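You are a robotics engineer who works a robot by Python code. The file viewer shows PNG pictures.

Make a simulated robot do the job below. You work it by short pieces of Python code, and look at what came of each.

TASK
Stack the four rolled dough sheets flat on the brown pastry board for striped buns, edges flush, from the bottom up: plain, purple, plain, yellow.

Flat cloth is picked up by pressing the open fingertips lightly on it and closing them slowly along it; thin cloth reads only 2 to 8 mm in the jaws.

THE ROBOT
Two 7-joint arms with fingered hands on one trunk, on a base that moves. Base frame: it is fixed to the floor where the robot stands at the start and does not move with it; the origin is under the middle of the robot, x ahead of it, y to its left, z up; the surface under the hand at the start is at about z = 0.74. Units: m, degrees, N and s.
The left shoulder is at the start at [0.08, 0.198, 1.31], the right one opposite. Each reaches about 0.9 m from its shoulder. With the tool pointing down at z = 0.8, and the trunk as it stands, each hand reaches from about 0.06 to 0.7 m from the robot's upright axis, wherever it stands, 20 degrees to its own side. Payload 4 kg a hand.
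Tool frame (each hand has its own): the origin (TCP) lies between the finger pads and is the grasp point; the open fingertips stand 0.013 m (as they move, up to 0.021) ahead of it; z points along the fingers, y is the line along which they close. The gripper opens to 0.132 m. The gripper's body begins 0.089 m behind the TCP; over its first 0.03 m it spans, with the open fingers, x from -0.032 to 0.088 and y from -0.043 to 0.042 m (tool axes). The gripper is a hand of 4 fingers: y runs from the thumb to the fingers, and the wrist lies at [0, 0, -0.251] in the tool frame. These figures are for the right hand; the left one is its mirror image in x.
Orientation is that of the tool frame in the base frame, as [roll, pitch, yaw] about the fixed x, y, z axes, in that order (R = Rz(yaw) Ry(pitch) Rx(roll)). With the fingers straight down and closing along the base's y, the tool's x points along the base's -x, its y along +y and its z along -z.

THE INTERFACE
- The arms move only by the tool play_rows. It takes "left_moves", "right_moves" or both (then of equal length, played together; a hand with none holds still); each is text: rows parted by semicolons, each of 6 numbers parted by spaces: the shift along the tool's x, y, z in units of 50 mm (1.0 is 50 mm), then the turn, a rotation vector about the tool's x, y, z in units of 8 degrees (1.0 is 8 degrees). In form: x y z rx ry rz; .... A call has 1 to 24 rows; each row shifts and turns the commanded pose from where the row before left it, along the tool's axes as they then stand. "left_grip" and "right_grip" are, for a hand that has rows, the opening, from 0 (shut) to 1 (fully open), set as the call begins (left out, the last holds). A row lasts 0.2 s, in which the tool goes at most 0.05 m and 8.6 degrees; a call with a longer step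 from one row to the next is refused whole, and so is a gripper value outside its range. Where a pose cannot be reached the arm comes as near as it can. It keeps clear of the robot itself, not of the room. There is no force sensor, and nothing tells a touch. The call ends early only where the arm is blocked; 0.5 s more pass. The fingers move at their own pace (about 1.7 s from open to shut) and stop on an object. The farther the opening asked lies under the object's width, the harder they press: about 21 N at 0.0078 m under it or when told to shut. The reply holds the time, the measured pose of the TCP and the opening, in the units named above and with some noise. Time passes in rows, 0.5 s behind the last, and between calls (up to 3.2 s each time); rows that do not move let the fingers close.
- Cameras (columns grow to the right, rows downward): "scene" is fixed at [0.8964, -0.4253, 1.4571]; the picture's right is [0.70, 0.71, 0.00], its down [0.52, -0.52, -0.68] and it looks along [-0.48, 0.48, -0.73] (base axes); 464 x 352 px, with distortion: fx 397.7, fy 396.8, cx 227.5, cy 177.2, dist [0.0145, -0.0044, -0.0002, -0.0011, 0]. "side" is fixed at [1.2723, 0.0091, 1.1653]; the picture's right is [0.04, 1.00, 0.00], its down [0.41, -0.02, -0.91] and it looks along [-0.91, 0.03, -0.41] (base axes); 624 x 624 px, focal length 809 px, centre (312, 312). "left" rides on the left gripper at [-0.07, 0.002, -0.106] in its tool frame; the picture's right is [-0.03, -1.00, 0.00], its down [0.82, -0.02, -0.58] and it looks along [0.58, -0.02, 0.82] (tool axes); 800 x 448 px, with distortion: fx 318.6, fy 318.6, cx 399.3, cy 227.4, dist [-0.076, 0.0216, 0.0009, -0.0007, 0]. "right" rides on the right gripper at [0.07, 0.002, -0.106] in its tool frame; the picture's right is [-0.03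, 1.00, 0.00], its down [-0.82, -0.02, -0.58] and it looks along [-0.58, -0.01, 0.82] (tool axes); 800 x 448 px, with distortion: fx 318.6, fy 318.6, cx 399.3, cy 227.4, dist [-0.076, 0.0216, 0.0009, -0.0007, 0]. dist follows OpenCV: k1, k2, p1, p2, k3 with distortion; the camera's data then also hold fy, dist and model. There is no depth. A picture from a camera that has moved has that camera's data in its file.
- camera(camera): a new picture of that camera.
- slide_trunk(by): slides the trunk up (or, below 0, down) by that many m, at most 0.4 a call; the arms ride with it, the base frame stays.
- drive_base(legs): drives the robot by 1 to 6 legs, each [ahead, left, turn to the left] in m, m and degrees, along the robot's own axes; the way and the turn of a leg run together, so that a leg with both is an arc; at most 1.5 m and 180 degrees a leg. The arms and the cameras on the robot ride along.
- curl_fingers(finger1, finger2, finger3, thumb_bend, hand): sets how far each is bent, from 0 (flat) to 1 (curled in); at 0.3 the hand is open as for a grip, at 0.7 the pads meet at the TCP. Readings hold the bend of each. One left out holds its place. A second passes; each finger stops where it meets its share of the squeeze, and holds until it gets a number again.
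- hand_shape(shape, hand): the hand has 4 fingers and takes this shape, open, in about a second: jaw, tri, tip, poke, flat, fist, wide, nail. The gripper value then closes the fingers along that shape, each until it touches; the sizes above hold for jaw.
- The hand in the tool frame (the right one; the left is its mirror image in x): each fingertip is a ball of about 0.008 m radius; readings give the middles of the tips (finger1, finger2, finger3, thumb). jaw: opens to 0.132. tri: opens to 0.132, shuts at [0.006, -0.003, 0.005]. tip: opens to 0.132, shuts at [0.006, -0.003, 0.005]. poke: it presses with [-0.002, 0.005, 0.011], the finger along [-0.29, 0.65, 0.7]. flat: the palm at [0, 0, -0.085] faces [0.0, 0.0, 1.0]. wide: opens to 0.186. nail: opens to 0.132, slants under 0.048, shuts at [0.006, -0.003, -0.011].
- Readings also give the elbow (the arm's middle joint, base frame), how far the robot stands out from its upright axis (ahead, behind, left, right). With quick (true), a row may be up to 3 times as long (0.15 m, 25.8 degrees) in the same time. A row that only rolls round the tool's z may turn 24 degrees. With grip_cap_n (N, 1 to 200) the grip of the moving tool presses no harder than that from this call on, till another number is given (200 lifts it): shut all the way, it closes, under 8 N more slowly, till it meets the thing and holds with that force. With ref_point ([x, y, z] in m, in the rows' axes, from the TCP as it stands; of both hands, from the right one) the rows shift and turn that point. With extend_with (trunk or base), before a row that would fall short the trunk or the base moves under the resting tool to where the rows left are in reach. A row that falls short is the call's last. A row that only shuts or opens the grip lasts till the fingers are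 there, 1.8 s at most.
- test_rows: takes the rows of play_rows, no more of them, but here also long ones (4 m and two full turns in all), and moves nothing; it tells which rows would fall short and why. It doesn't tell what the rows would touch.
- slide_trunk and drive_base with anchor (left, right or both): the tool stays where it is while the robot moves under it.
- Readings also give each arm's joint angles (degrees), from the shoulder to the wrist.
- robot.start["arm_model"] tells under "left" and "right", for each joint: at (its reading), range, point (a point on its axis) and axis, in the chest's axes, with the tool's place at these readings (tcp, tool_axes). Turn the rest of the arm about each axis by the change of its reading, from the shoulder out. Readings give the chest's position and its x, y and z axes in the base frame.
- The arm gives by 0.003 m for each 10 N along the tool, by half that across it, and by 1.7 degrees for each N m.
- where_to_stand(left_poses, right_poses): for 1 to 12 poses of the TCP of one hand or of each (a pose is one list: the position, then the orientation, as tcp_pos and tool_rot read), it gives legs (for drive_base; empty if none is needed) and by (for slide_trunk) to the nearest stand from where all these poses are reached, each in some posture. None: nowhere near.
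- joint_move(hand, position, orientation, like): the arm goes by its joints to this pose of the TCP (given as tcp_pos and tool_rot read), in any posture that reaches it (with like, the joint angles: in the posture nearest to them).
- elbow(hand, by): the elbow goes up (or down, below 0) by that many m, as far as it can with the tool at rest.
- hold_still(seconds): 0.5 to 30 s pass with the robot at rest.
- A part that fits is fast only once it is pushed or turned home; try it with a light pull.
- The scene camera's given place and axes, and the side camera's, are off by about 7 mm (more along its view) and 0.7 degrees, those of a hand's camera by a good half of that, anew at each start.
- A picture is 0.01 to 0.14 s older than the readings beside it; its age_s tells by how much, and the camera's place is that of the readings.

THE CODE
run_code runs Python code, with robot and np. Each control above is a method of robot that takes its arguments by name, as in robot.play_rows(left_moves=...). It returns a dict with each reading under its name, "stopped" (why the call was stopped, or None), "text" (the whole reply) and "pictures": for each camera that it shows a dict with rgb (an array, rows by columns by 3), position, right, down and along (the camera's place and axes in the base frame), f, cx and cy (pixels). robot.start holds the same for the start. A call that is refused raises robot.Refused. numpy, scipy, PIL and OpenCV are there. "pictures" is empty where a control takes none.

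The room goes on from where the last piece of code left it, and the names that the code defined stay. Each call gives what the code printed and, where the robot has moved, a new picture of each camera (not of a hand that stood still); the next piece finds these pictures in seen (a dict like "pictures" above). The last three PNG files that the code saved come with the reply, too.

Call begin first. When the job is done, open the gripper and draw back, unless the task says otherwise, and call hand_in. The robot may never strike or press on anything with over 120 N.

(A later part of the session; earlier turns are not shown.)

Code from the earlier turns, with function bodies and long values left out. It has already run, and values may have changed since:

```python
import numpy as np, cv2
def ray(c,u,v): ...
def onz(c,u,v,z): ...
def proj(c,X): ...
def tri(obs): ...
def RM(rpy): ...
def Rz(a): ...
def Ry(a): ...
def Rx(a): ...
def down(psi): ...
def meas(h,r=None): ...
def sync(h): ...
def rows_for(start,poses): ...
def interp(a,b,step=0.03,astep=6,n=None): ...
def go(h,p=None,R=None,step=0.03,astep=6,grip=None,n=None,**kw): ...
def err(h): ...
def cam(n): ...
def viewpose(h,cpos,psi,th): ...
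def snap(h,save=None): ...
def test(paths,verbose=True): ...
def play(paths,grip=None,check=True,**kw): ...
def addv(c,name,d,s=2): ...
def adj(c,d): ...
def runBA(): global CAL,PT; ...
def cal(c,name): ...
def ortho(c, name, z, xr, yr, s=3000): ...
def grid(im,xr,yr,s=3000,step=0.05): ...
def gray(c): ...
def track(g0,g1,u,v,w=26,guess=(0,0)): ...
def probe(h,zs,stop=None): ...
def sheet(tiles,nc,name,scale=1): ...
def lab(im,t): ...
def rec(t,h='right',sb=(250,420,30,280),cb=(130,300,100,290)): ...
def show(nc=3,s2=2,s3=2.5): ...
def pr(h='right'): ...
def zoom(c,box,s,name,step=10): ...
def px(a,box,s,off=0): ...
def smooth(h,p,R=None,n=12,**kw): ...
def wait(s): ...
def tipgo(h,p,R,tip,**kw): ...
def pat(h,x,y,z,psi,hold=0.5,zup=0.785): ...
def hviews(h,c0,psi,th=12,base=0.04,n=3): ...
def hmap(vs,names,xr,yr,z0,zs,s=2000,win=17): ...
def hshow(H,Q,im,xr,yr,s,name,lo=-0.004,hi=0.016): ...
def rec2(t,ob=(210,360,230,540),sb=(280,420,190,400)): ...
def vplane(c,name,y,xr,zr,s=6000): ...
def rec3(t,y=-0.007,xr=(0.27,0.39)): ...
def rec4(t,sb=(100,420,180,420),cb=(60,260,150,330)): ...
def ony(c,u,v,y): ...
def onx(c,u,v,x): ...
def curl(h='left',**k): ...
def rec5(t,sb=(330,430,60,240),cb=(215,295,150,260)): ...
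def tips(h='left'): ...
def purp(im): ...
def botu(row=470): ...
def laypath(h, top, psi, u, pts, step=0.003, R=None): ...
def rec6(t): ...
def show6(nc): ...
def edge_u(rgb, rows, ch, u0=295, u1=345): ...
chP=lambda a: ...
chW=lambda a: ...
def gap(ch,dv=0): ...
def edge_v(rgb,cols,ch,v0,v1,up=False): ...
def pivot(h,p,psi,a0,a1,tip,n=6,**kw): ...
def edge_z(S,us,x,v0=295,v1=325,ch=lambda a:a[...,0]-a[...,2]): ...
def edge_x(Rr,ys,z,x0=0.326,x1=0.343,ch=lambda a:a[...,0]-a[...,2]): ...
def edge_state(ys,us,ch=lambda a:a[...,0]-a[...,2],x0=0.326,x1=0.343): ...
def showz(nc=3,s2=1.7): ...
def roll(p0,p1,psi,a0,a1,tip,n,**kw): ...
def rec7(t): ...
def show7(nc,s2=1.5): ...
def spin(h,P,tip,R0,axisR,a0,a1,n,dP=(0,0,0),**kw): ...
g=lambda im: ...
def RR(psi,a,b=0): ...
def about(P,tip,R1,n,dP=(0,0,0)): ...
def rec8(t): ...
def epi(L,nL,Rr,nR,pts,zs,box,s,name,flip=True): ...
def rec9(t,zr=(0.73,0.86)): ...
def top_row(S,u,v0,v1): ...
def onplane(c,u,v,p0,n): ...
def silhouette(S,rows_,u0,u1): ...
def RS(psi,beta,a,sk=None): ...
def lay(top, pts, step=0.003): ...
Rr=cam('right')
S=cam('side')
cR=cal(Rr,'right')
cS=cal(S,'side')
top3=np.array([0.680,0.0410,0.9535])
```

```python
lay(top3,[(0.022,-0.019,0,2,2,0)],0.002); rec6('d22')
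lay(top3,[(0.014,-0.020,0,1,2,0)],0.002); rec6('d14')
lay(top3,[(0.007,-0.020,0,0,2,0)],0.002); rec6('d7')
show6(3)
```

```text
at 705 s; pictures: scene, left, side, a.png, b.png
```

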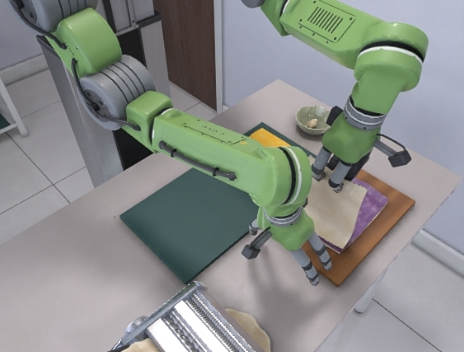

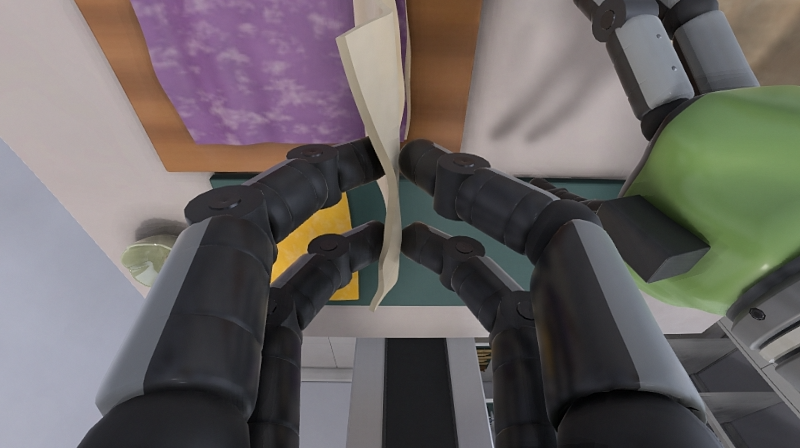

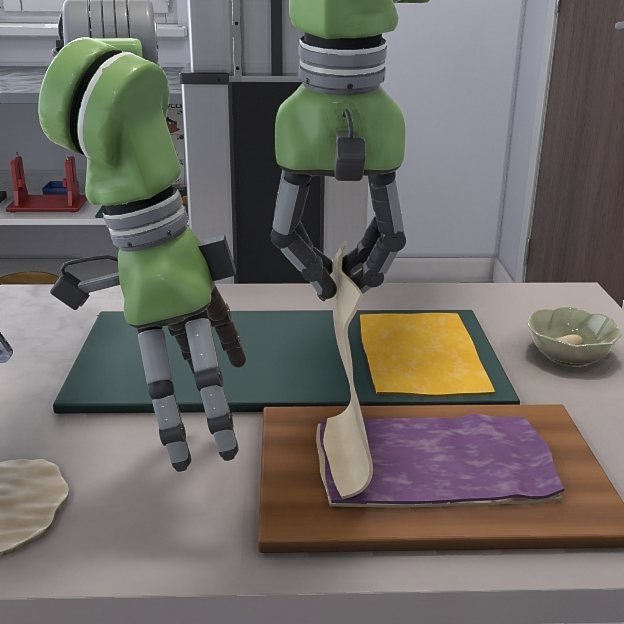

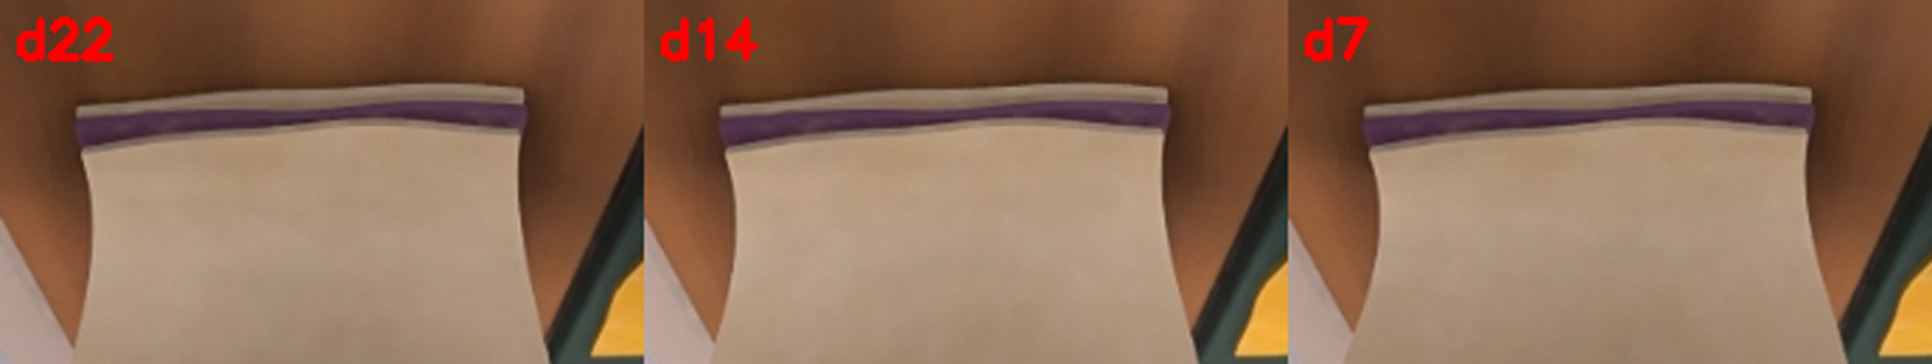

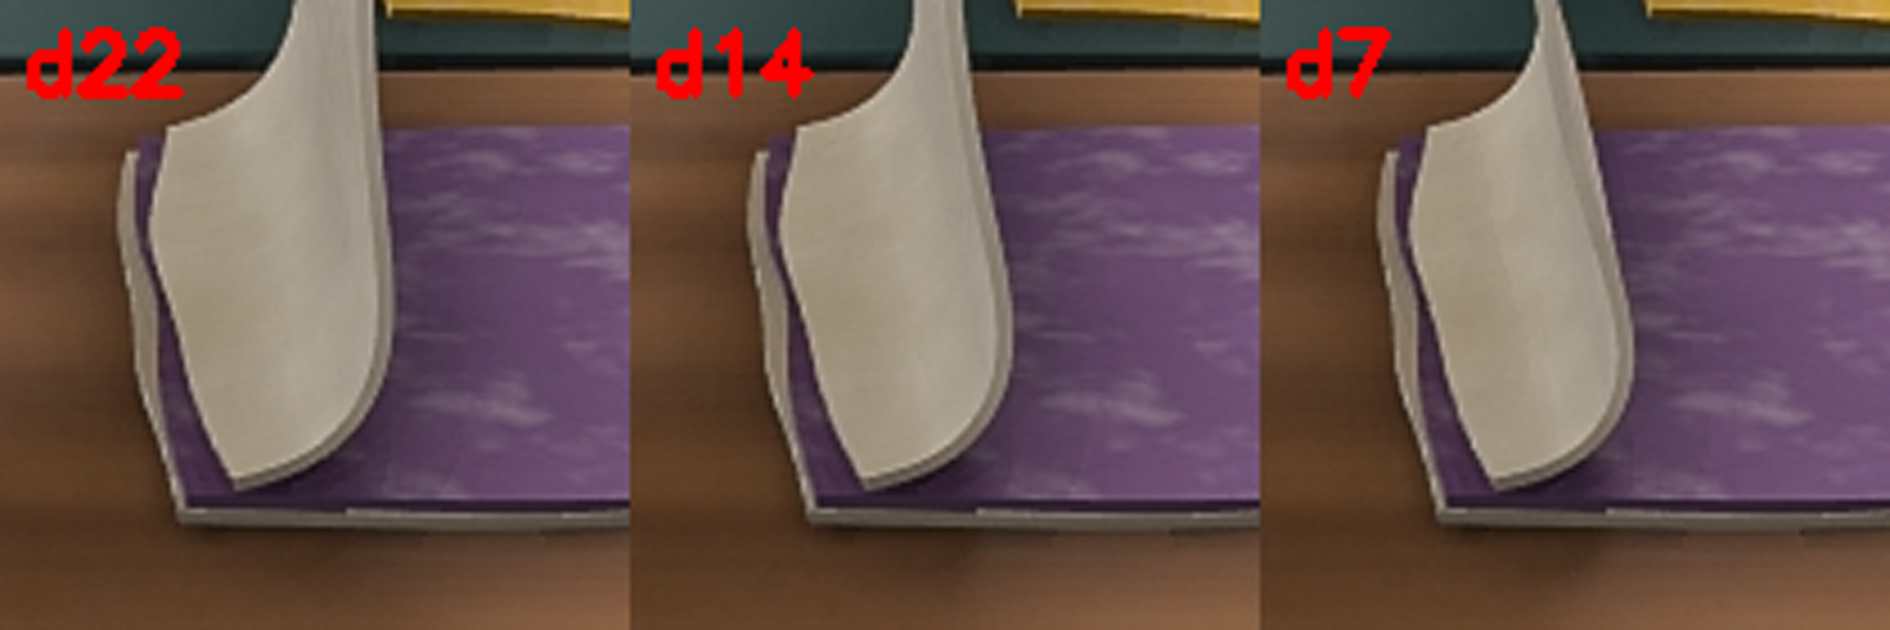

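```python
lay(top3,[(0.022,-0.017,0,2,2,0),(0.02,-0.010,0,3,0,0),(0.012,-0.004,0,3.5,0,0),(0.004,0.002,0,3.5,0,0),(0.0,0.006,0,3.5,0,0)],0.003)
top3=np.array([0.680,0.0375,0.9535])
smooth('left',top3+[0,0,0.004],RS(3.3,0,0),n=8); wait(6); rec6('hover')
lay(top3,[(0,0.0005,0,3.3,0,0),(0.005,-0.002,0,3.3,0,0),(0.012,-0.0045,0,3.3,0,0)],0.002); rec6('d12')
lay(top3,[(0.02,-0.010,0,3.3,0,0),(0.03,-0.017,0,2.5,2,0)],0.002); rec6('d30')
show6(3)
```

```text
at 724 s; pictures: scene, left, side, a.png, b.png
```

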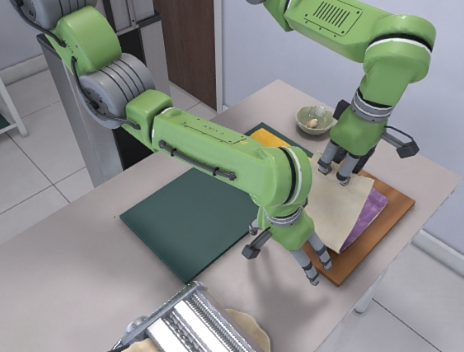

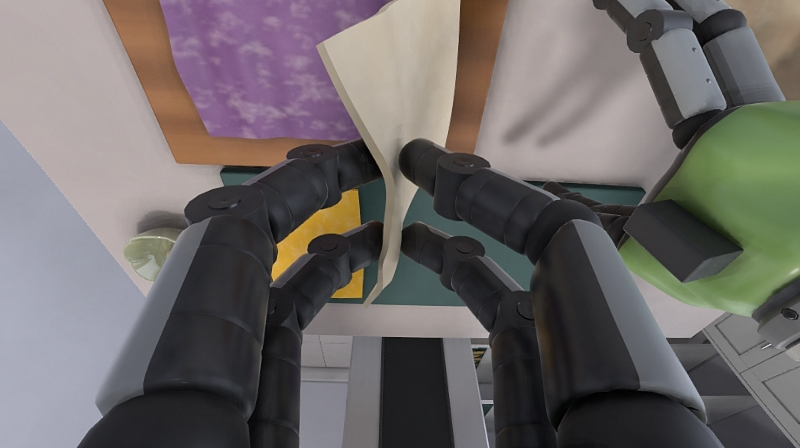

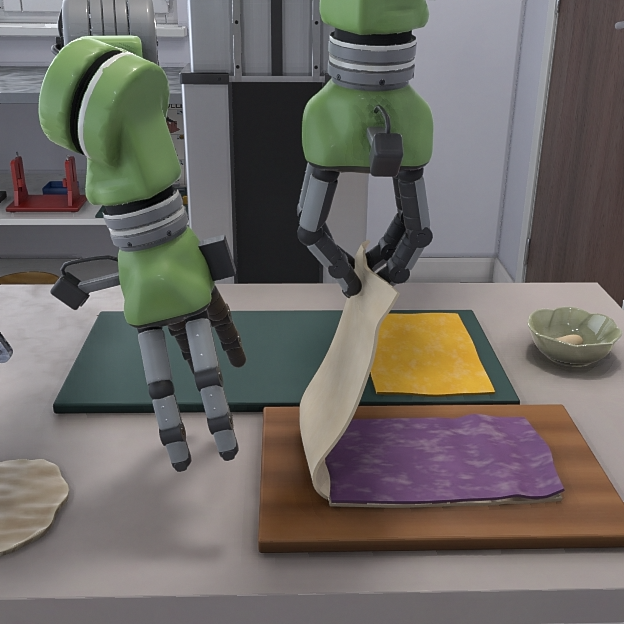

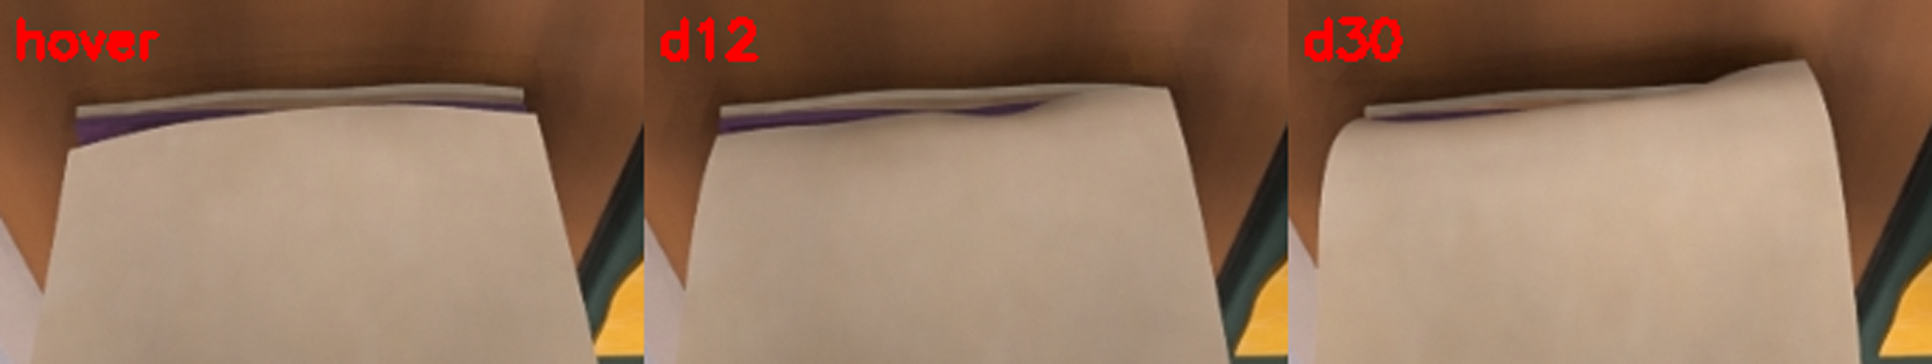

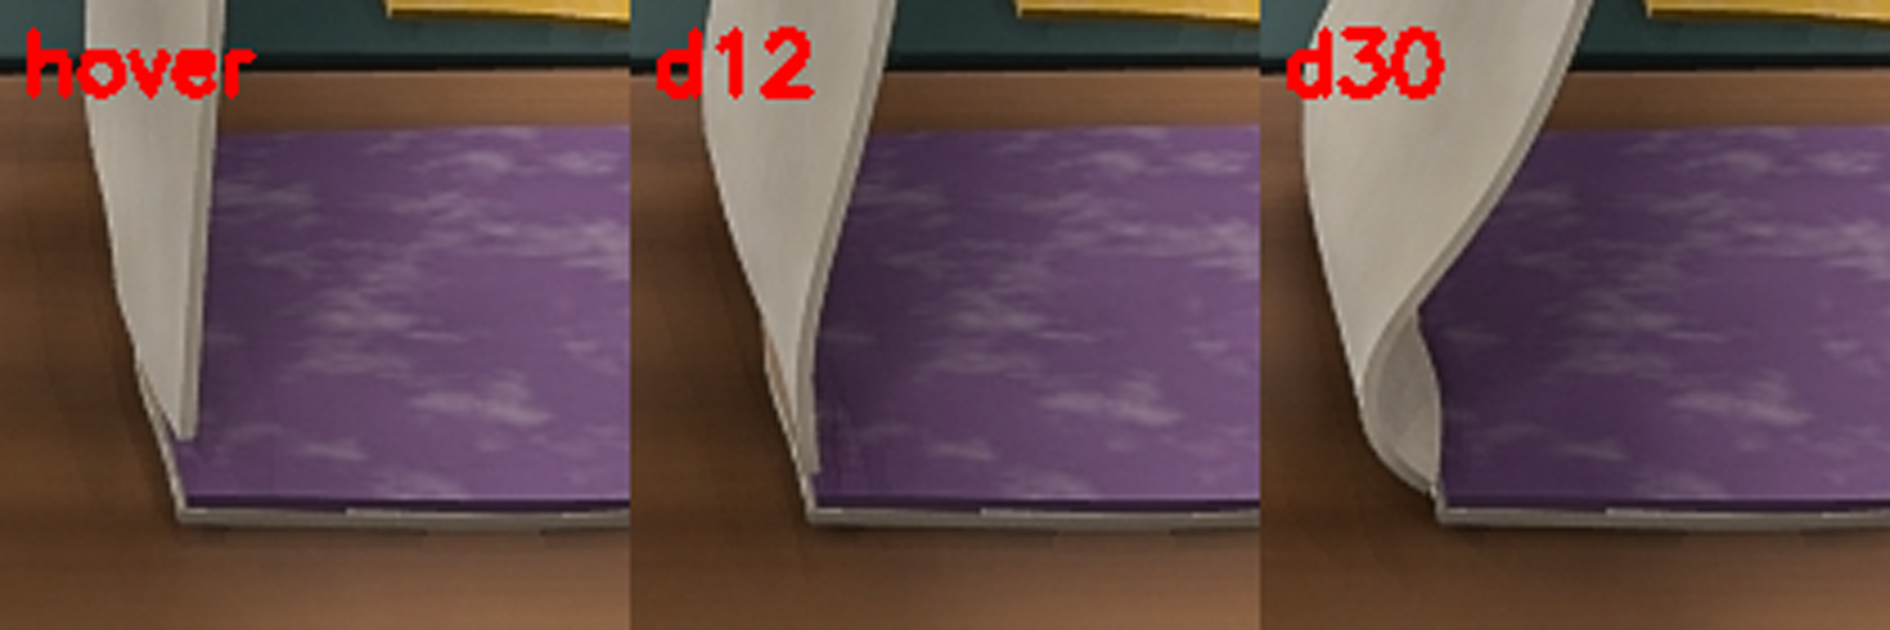

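```python
lay(top3,[(0.02,-0.007,0,3.3,0,0),(0.008,0.001,0,3.3,0,0),(0.0,0.008,0,3.3,0,0)],0.004); wait(6); rec6('hover'); pr('left')
show6(1)
```

```text
[0.68   0.0375 0.9615] 0.0032 [ 0.  -0.5  1.8] [[0.0109, 0.0093, -0.0079, -0.0065], [0.0049, 0.0046, 0.004, 0.005]]
at 733 s; pictures: scene, left, side, a.png, b.png
```

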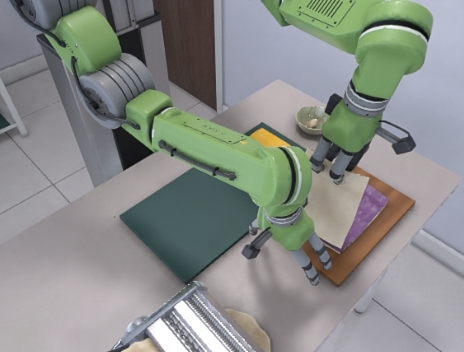

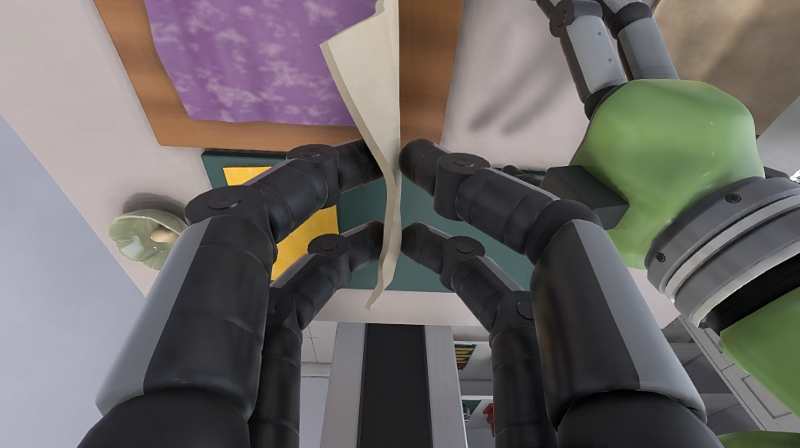

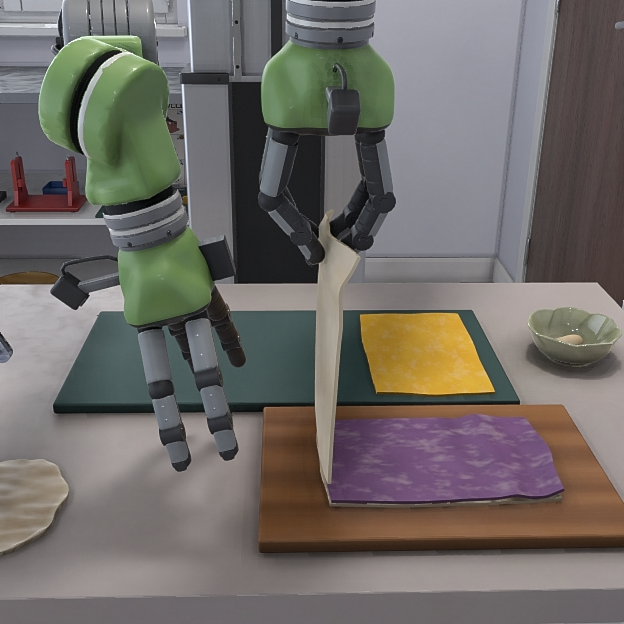

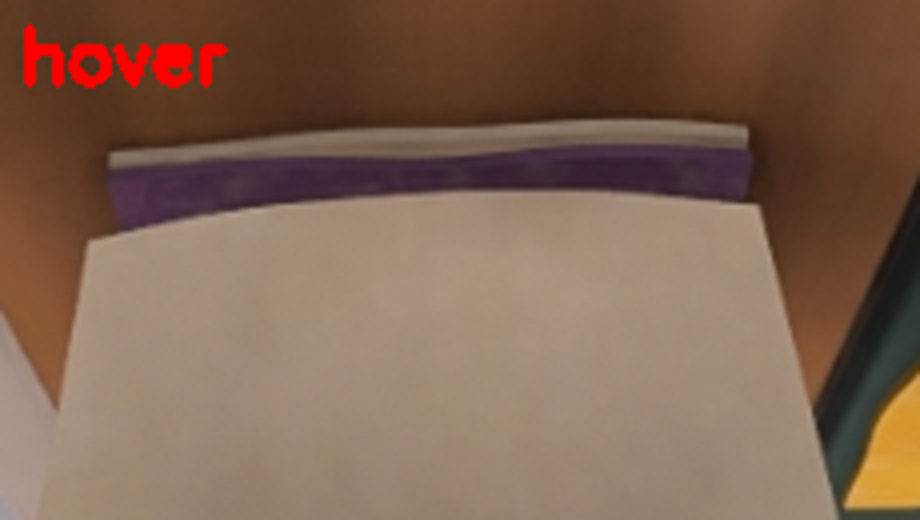

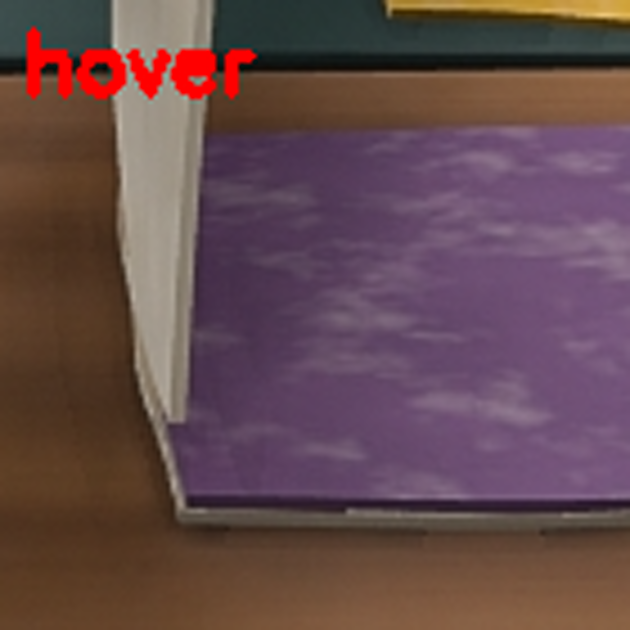

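```python
top3=np.array([0.6805,0.0375,0.9535])
smooth('left',top3+[0,0,0.002],RS(2.5,0,0),n=8); wait(3)
lay(top3,[(0,0.0,0,2.5,0,0),(0.004,-0.001,0,2.5,0,0)],0.001); rec6('d4')
lay(top3,[(0.012,-0.002,0,2.5,0,0)],0.002); rec6('d12')
lay(top3,[(0.021,-0.004,0,2.5,0,0)],0.002); rec6('d21'); pr('left')
show6(3)
```

```text
[0.6805 0.0585 0.9495] 0.0032 [-0.4 -0.7  0.5] [[0.0109, 0.0093, -0.0079, -0.0072], [0.0049, 0.0046, 0.004, 0.005]]
at 743 s; pictures: scene, left, side, a.png, b.png
```

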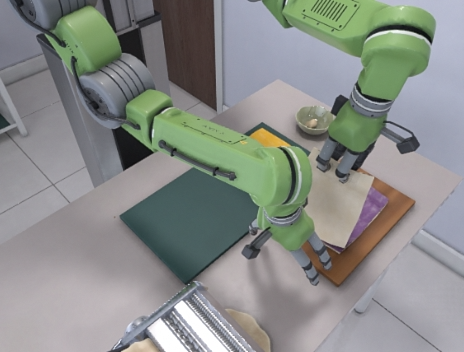

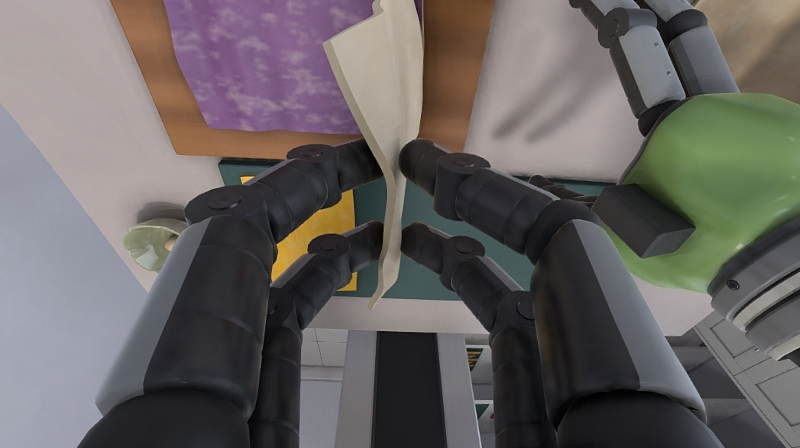

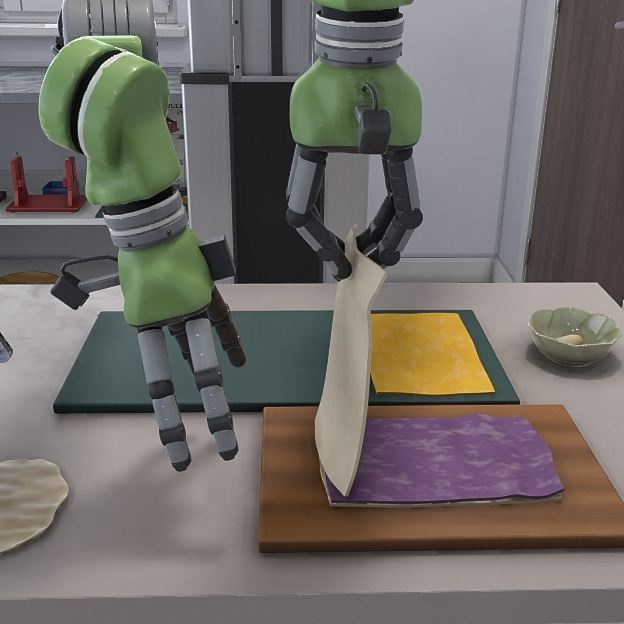

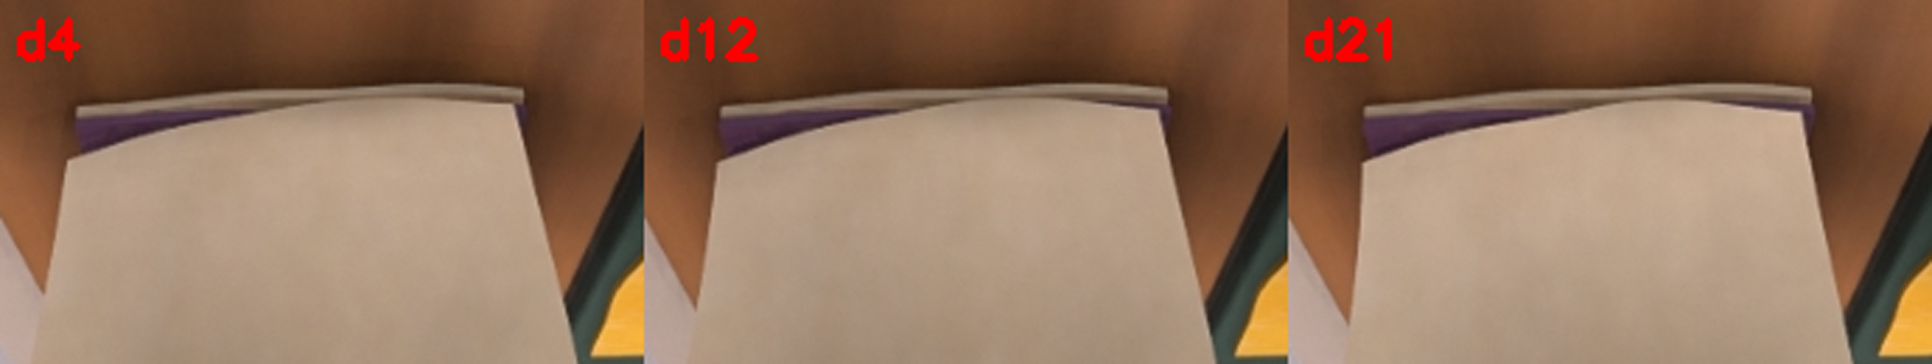

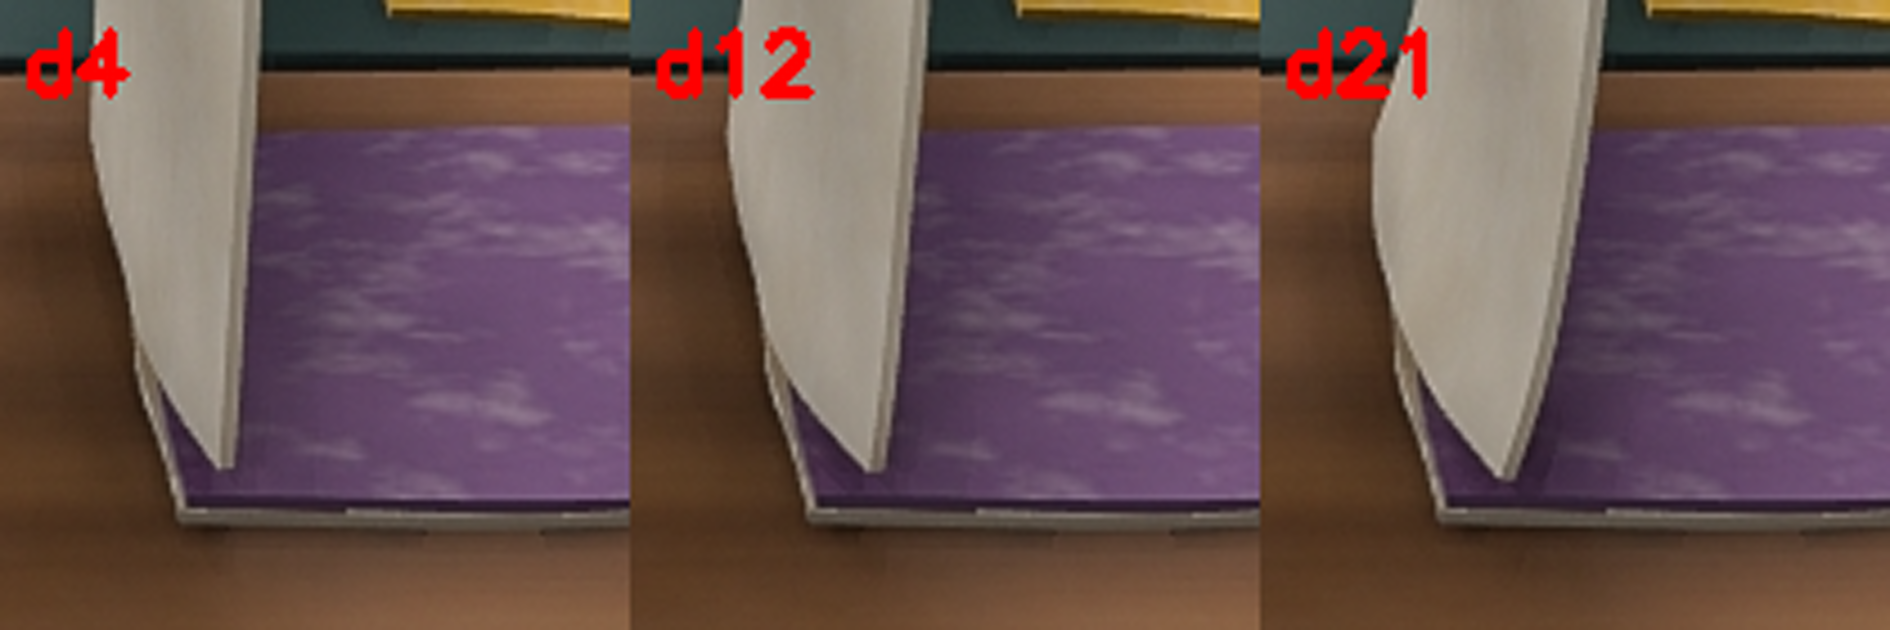

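```python
lay(top3,[(0.021,-0.004,-0.001,-3,0,0)],0.002); wait(1); rec6('-3')
lay(top3,[(0.021,-0.004,-0.002,-8,0,0)],0.002); wait(1); rec6('-8')
show6(2)
```

```text
at 749 s; pictures: scene, left, side, a.png, b.png
```

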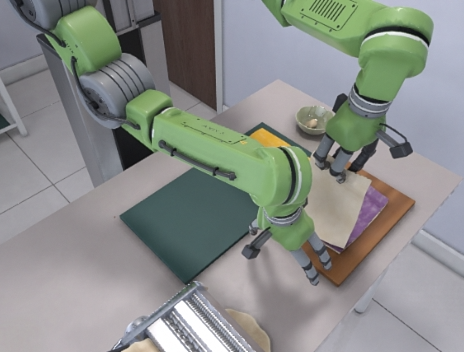

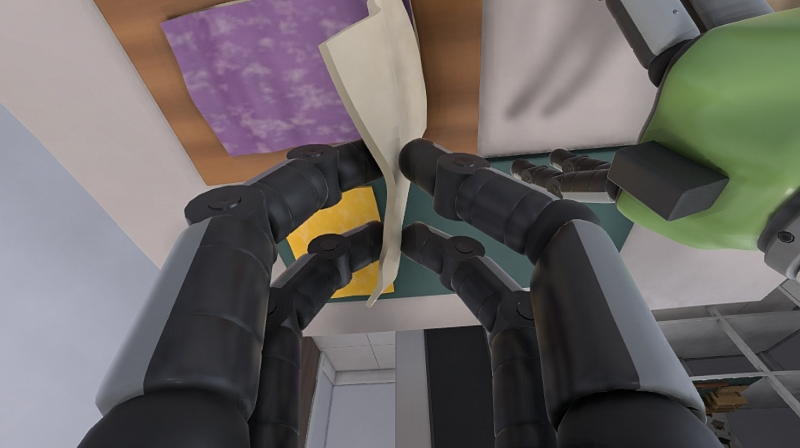

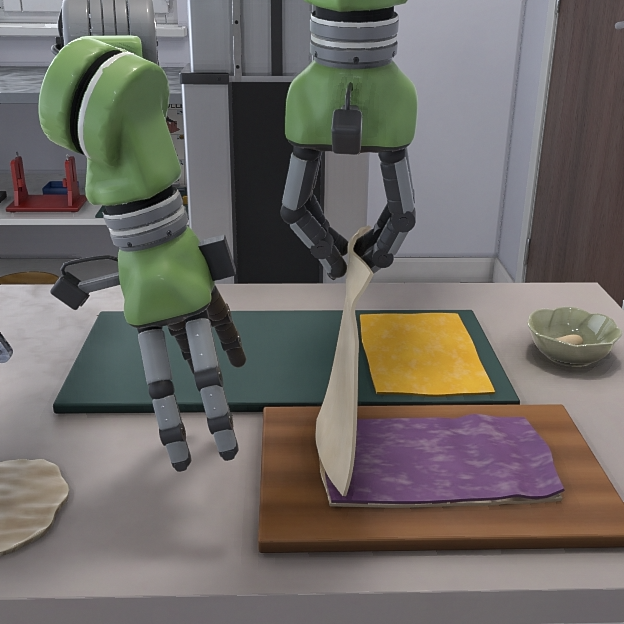

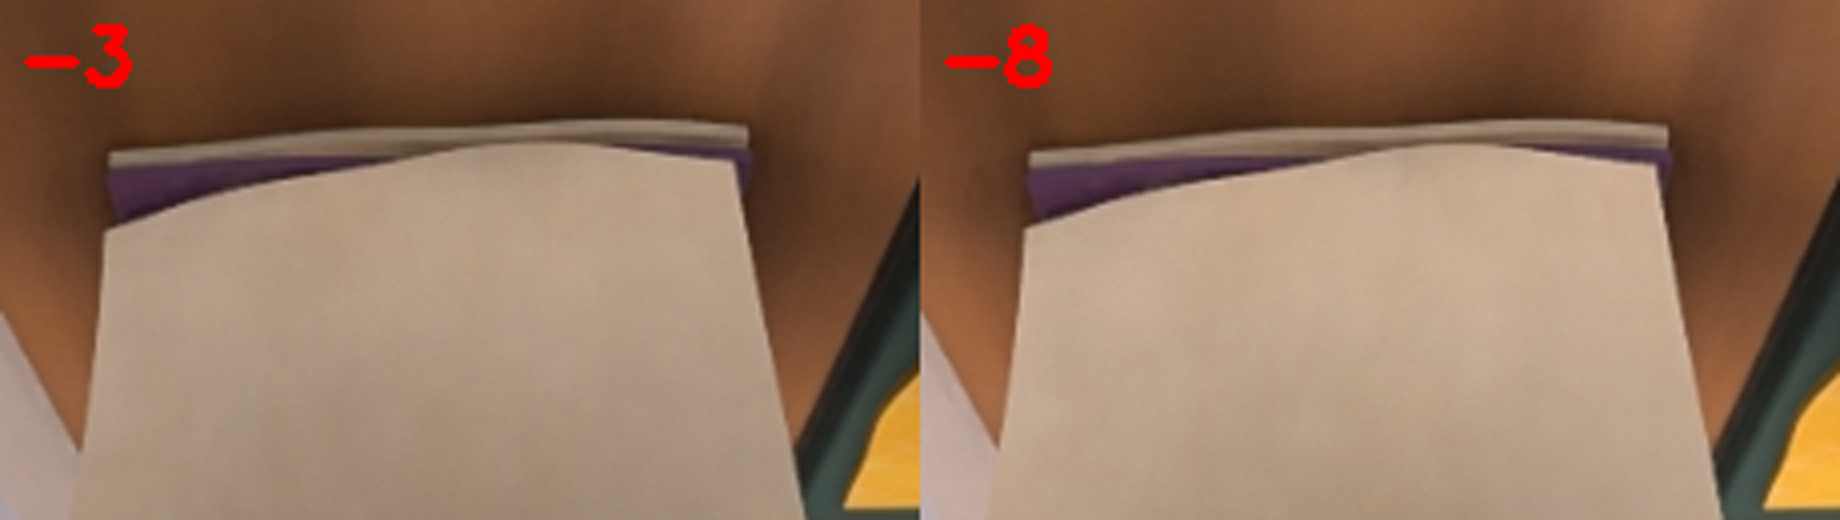

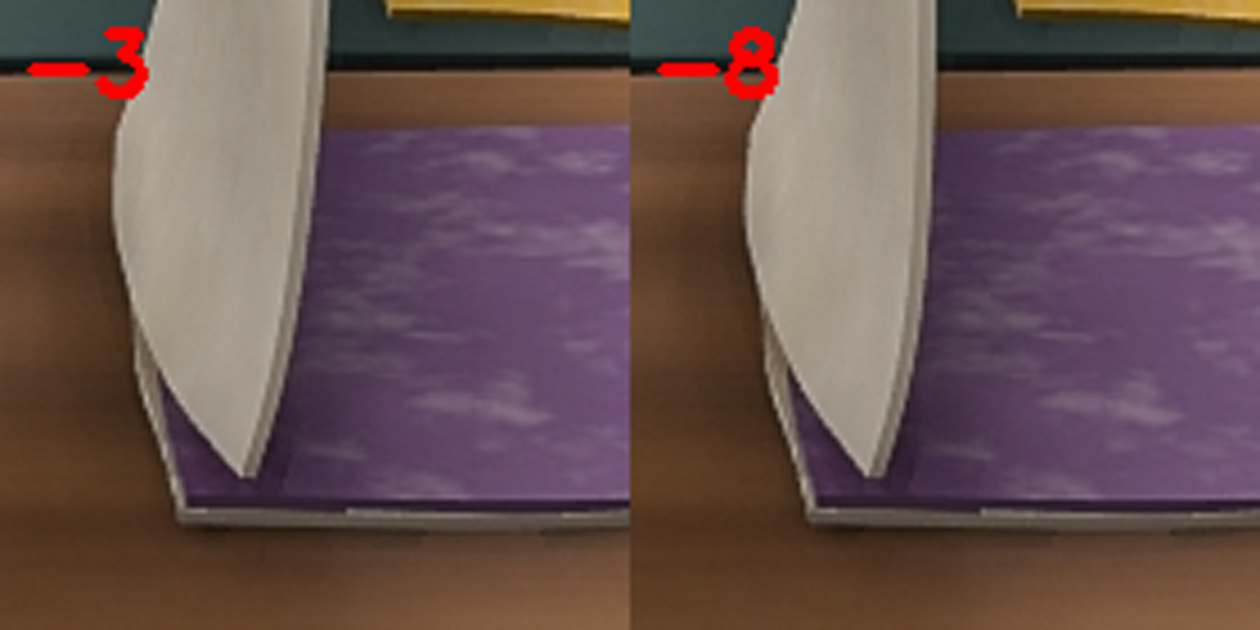

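```python
lay(top3,[(0.012,-0.002,-0.001,-3,0,0),(0.003,-0.0005,-0.001,-1.5,0,0),(0.0,0.004,-0.001,-1.5,0,0)],0.002)
top3=np.array([0.6795,0.0360,0.9535])
smooth('left',top3+[0,0,0.004],RS(-1.5,0,0),n=6); wait(8); rec6('hover')
lay(top3,[(0,0.0,0,-1.5,0,0),(0.004,-0.001,0,-1.5,0,0)],0.001); rec6('d4')
lay(top3,[(0.012,-0.002,0,-1.5,0,0),(0.021,-0.004,0,-1.5,0,0)],0.002); rec6('d21'); pr('left')
show6(3)
```

```text
[0.6795 0.057  0.9495] 0.003 [ 0.2 -1.4  0.6] [[0.0109, 0.0093, -0.0079, -0.0064], [0.0049, 0.0046, 0.004, 0.0046]]
at 767 s; pictures: scene, left, side, a.png, b.png
```

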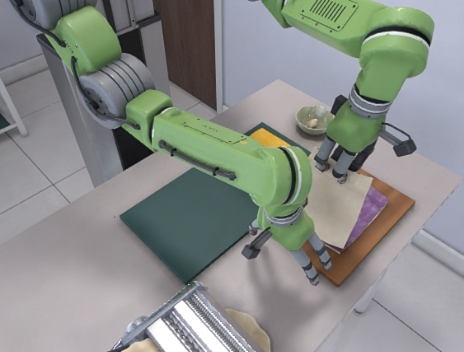

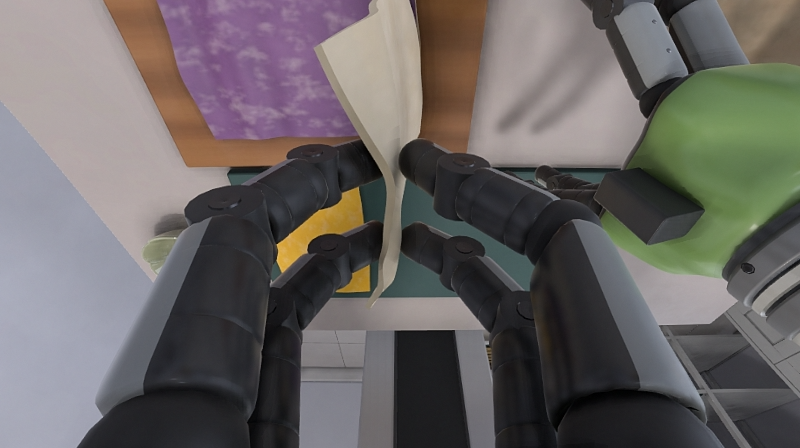

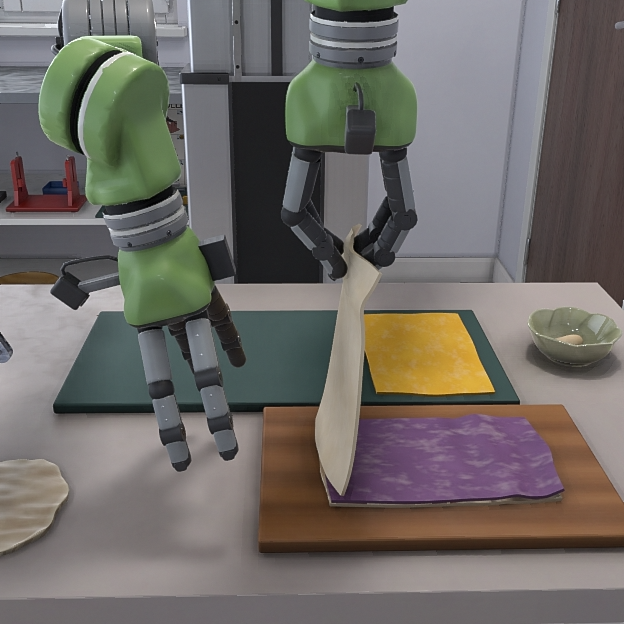

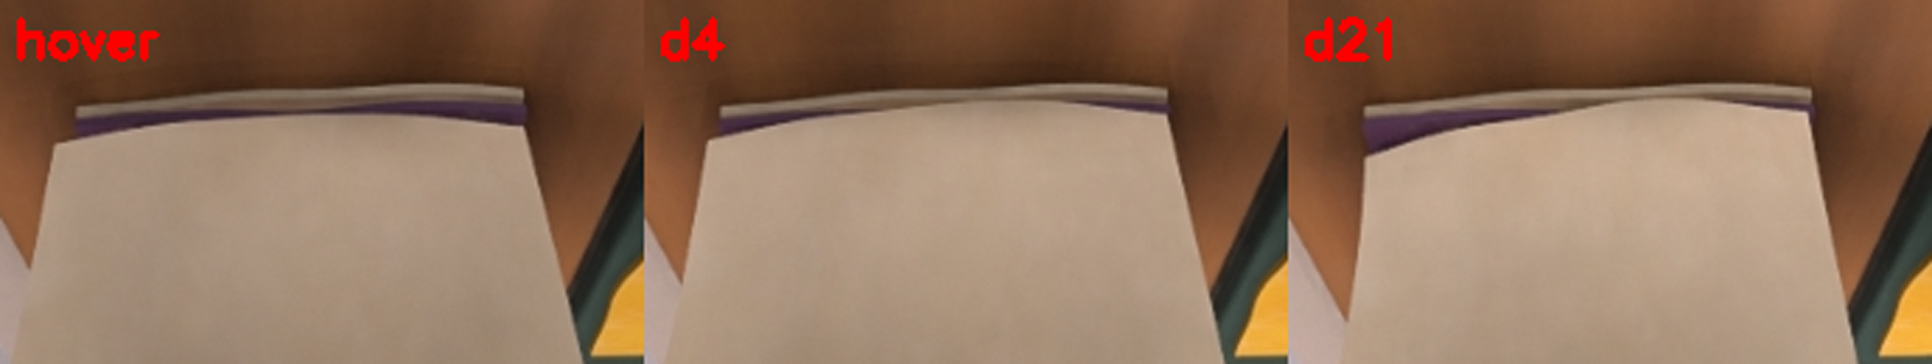

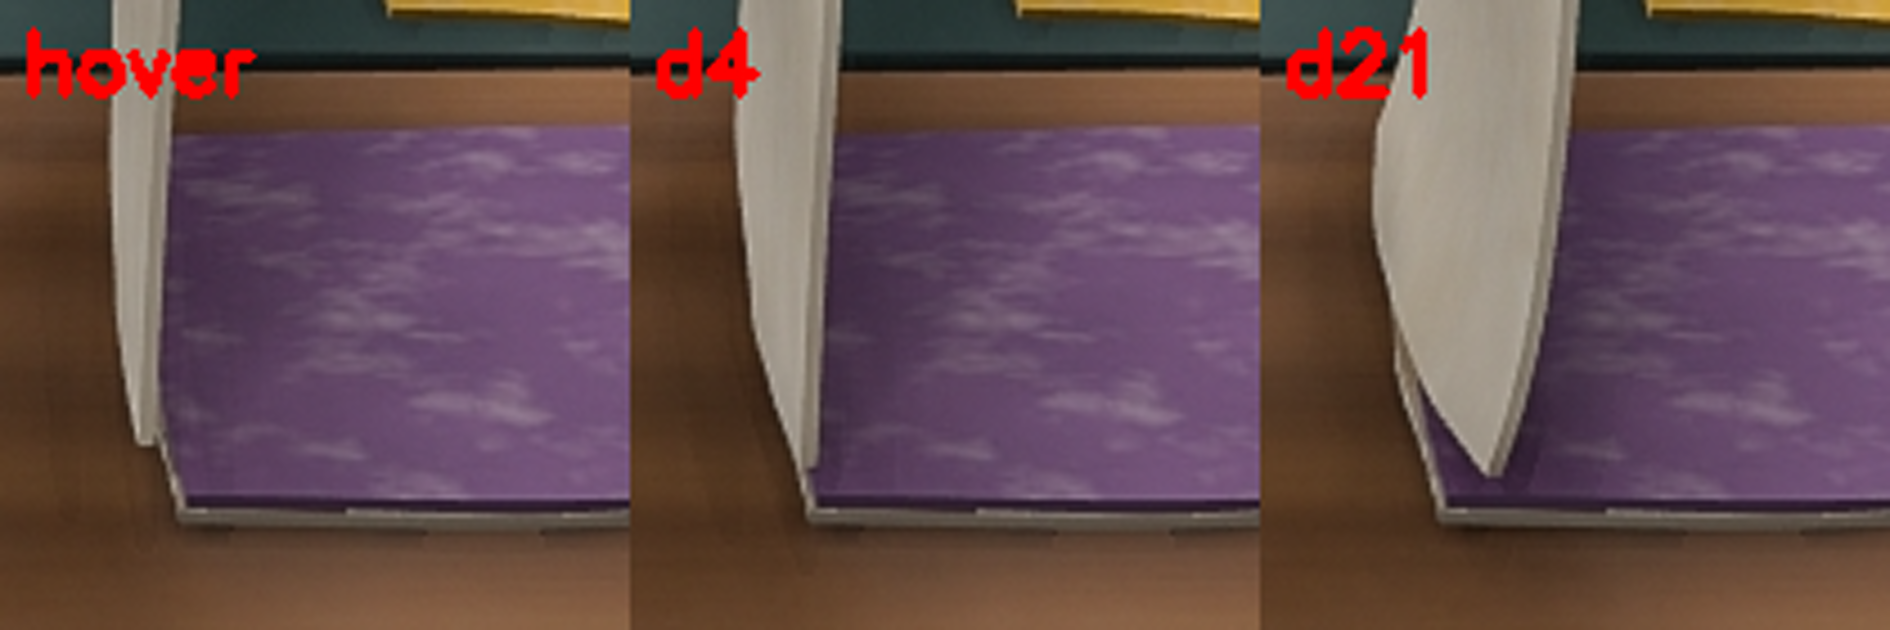

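```python
lay(top3,[(0.013,-0.0045,0,-1.5,0,0)],0.002); wait(0.5); rec6('d13')
lay(top3,[(0.013,-0.008,0,-1.5,0,0)],0.001); rec6('dz8')
show6(2)
```

```text
at 771 s; pictures: scene, left, side, a.png, b.png
```

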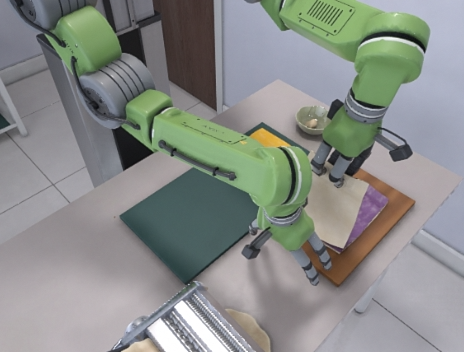

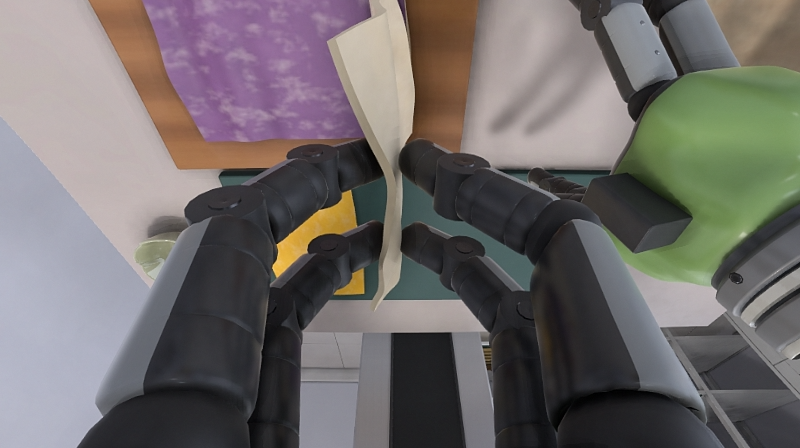

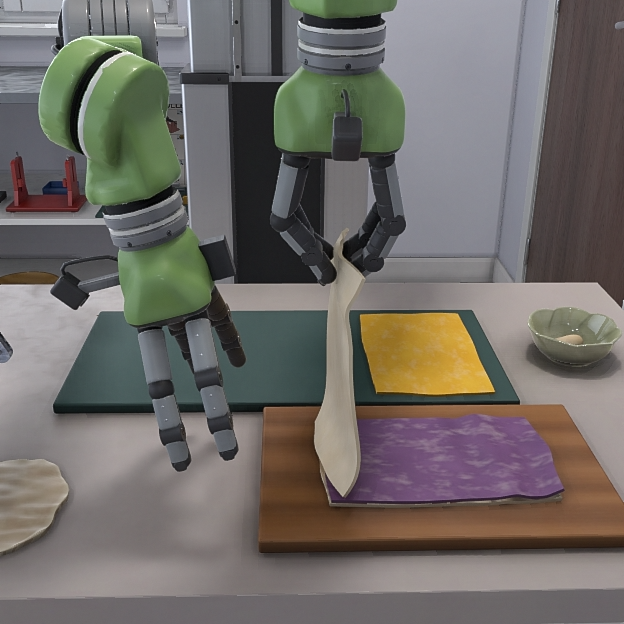

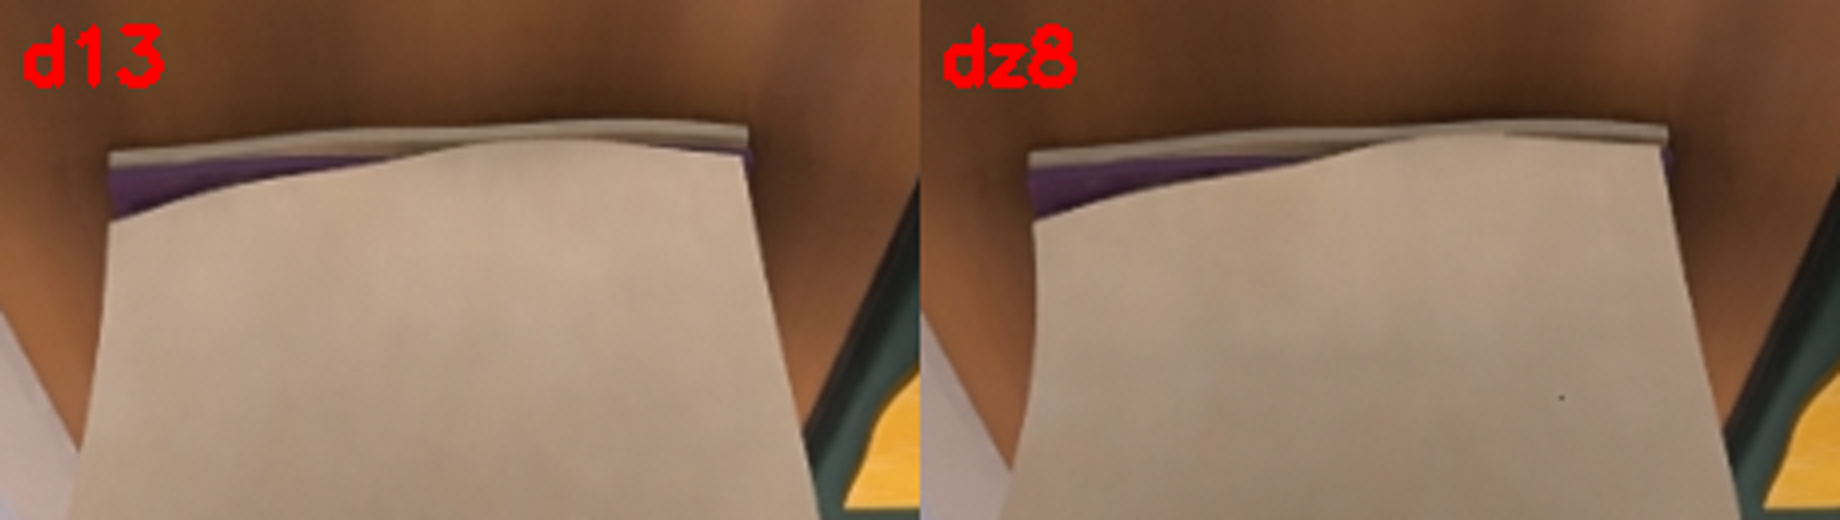

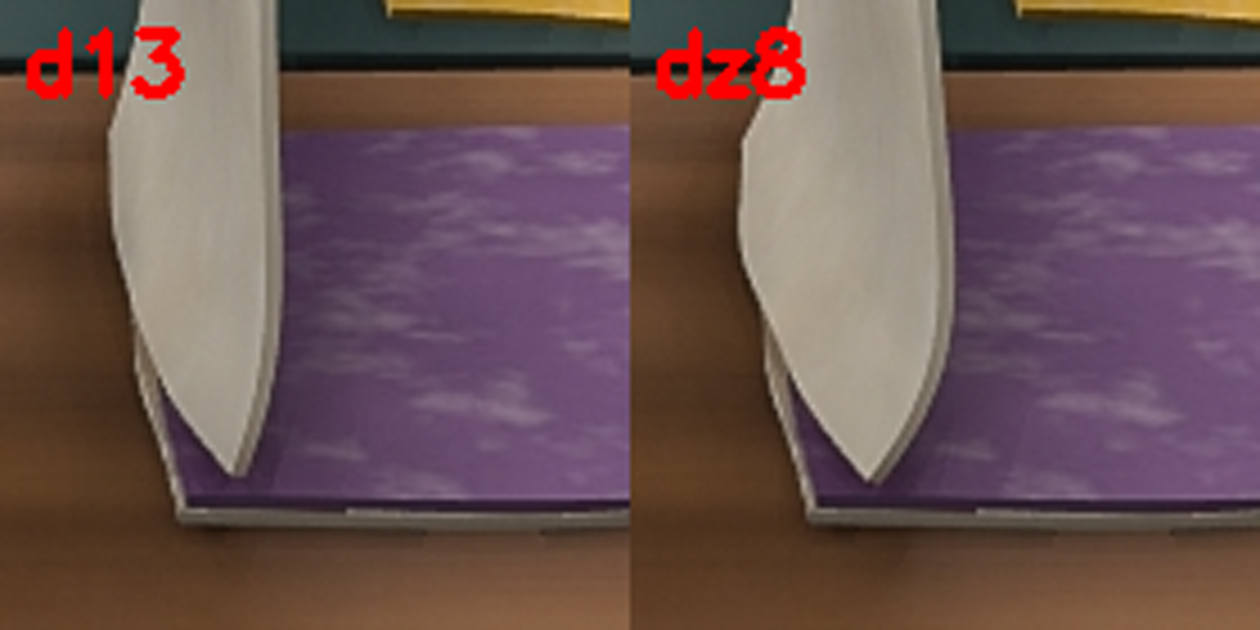

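```python
lay(top3,[(0.012,-0.003,0,-1.5,0,0),(0.003,-0.0005,0,-1.5,0,-3),(0.0,0.004,0,-1.5,0,-7)],0.002)
top3=np.array([0.6795,0.0348,0.9535])
smooth('left',top3+[0,0,0.004],RS(-1.5,0,-7),n=6); wait(8); rec6('hover')
lay(top3,[(0,0.0,0,-1.5,0,-7),(0.003,-0.001,0,-1.5,0,-7),(0.006,-0.0038,0,-1.5,0,-7)],0.001); rec6('d6')
lay(top3,[(0.015,-0.0045,0,-1.5,0,-7),(0.026,-0.0055,0,-1.5,0,-7)],0.002); rec6('d26'); pr('left')
show6(3)
```

```text
[0.6795 0.0608 0.948 ] 0.003 [ 1.9 -0.8 -0.2] [[0.0109, 0.0105, -0.0079, -0.0064], [0.0049, 0.0051, 0.004, 0.0046]]
at 790 s; pictures: scene, left, side, a.png, b.png
```

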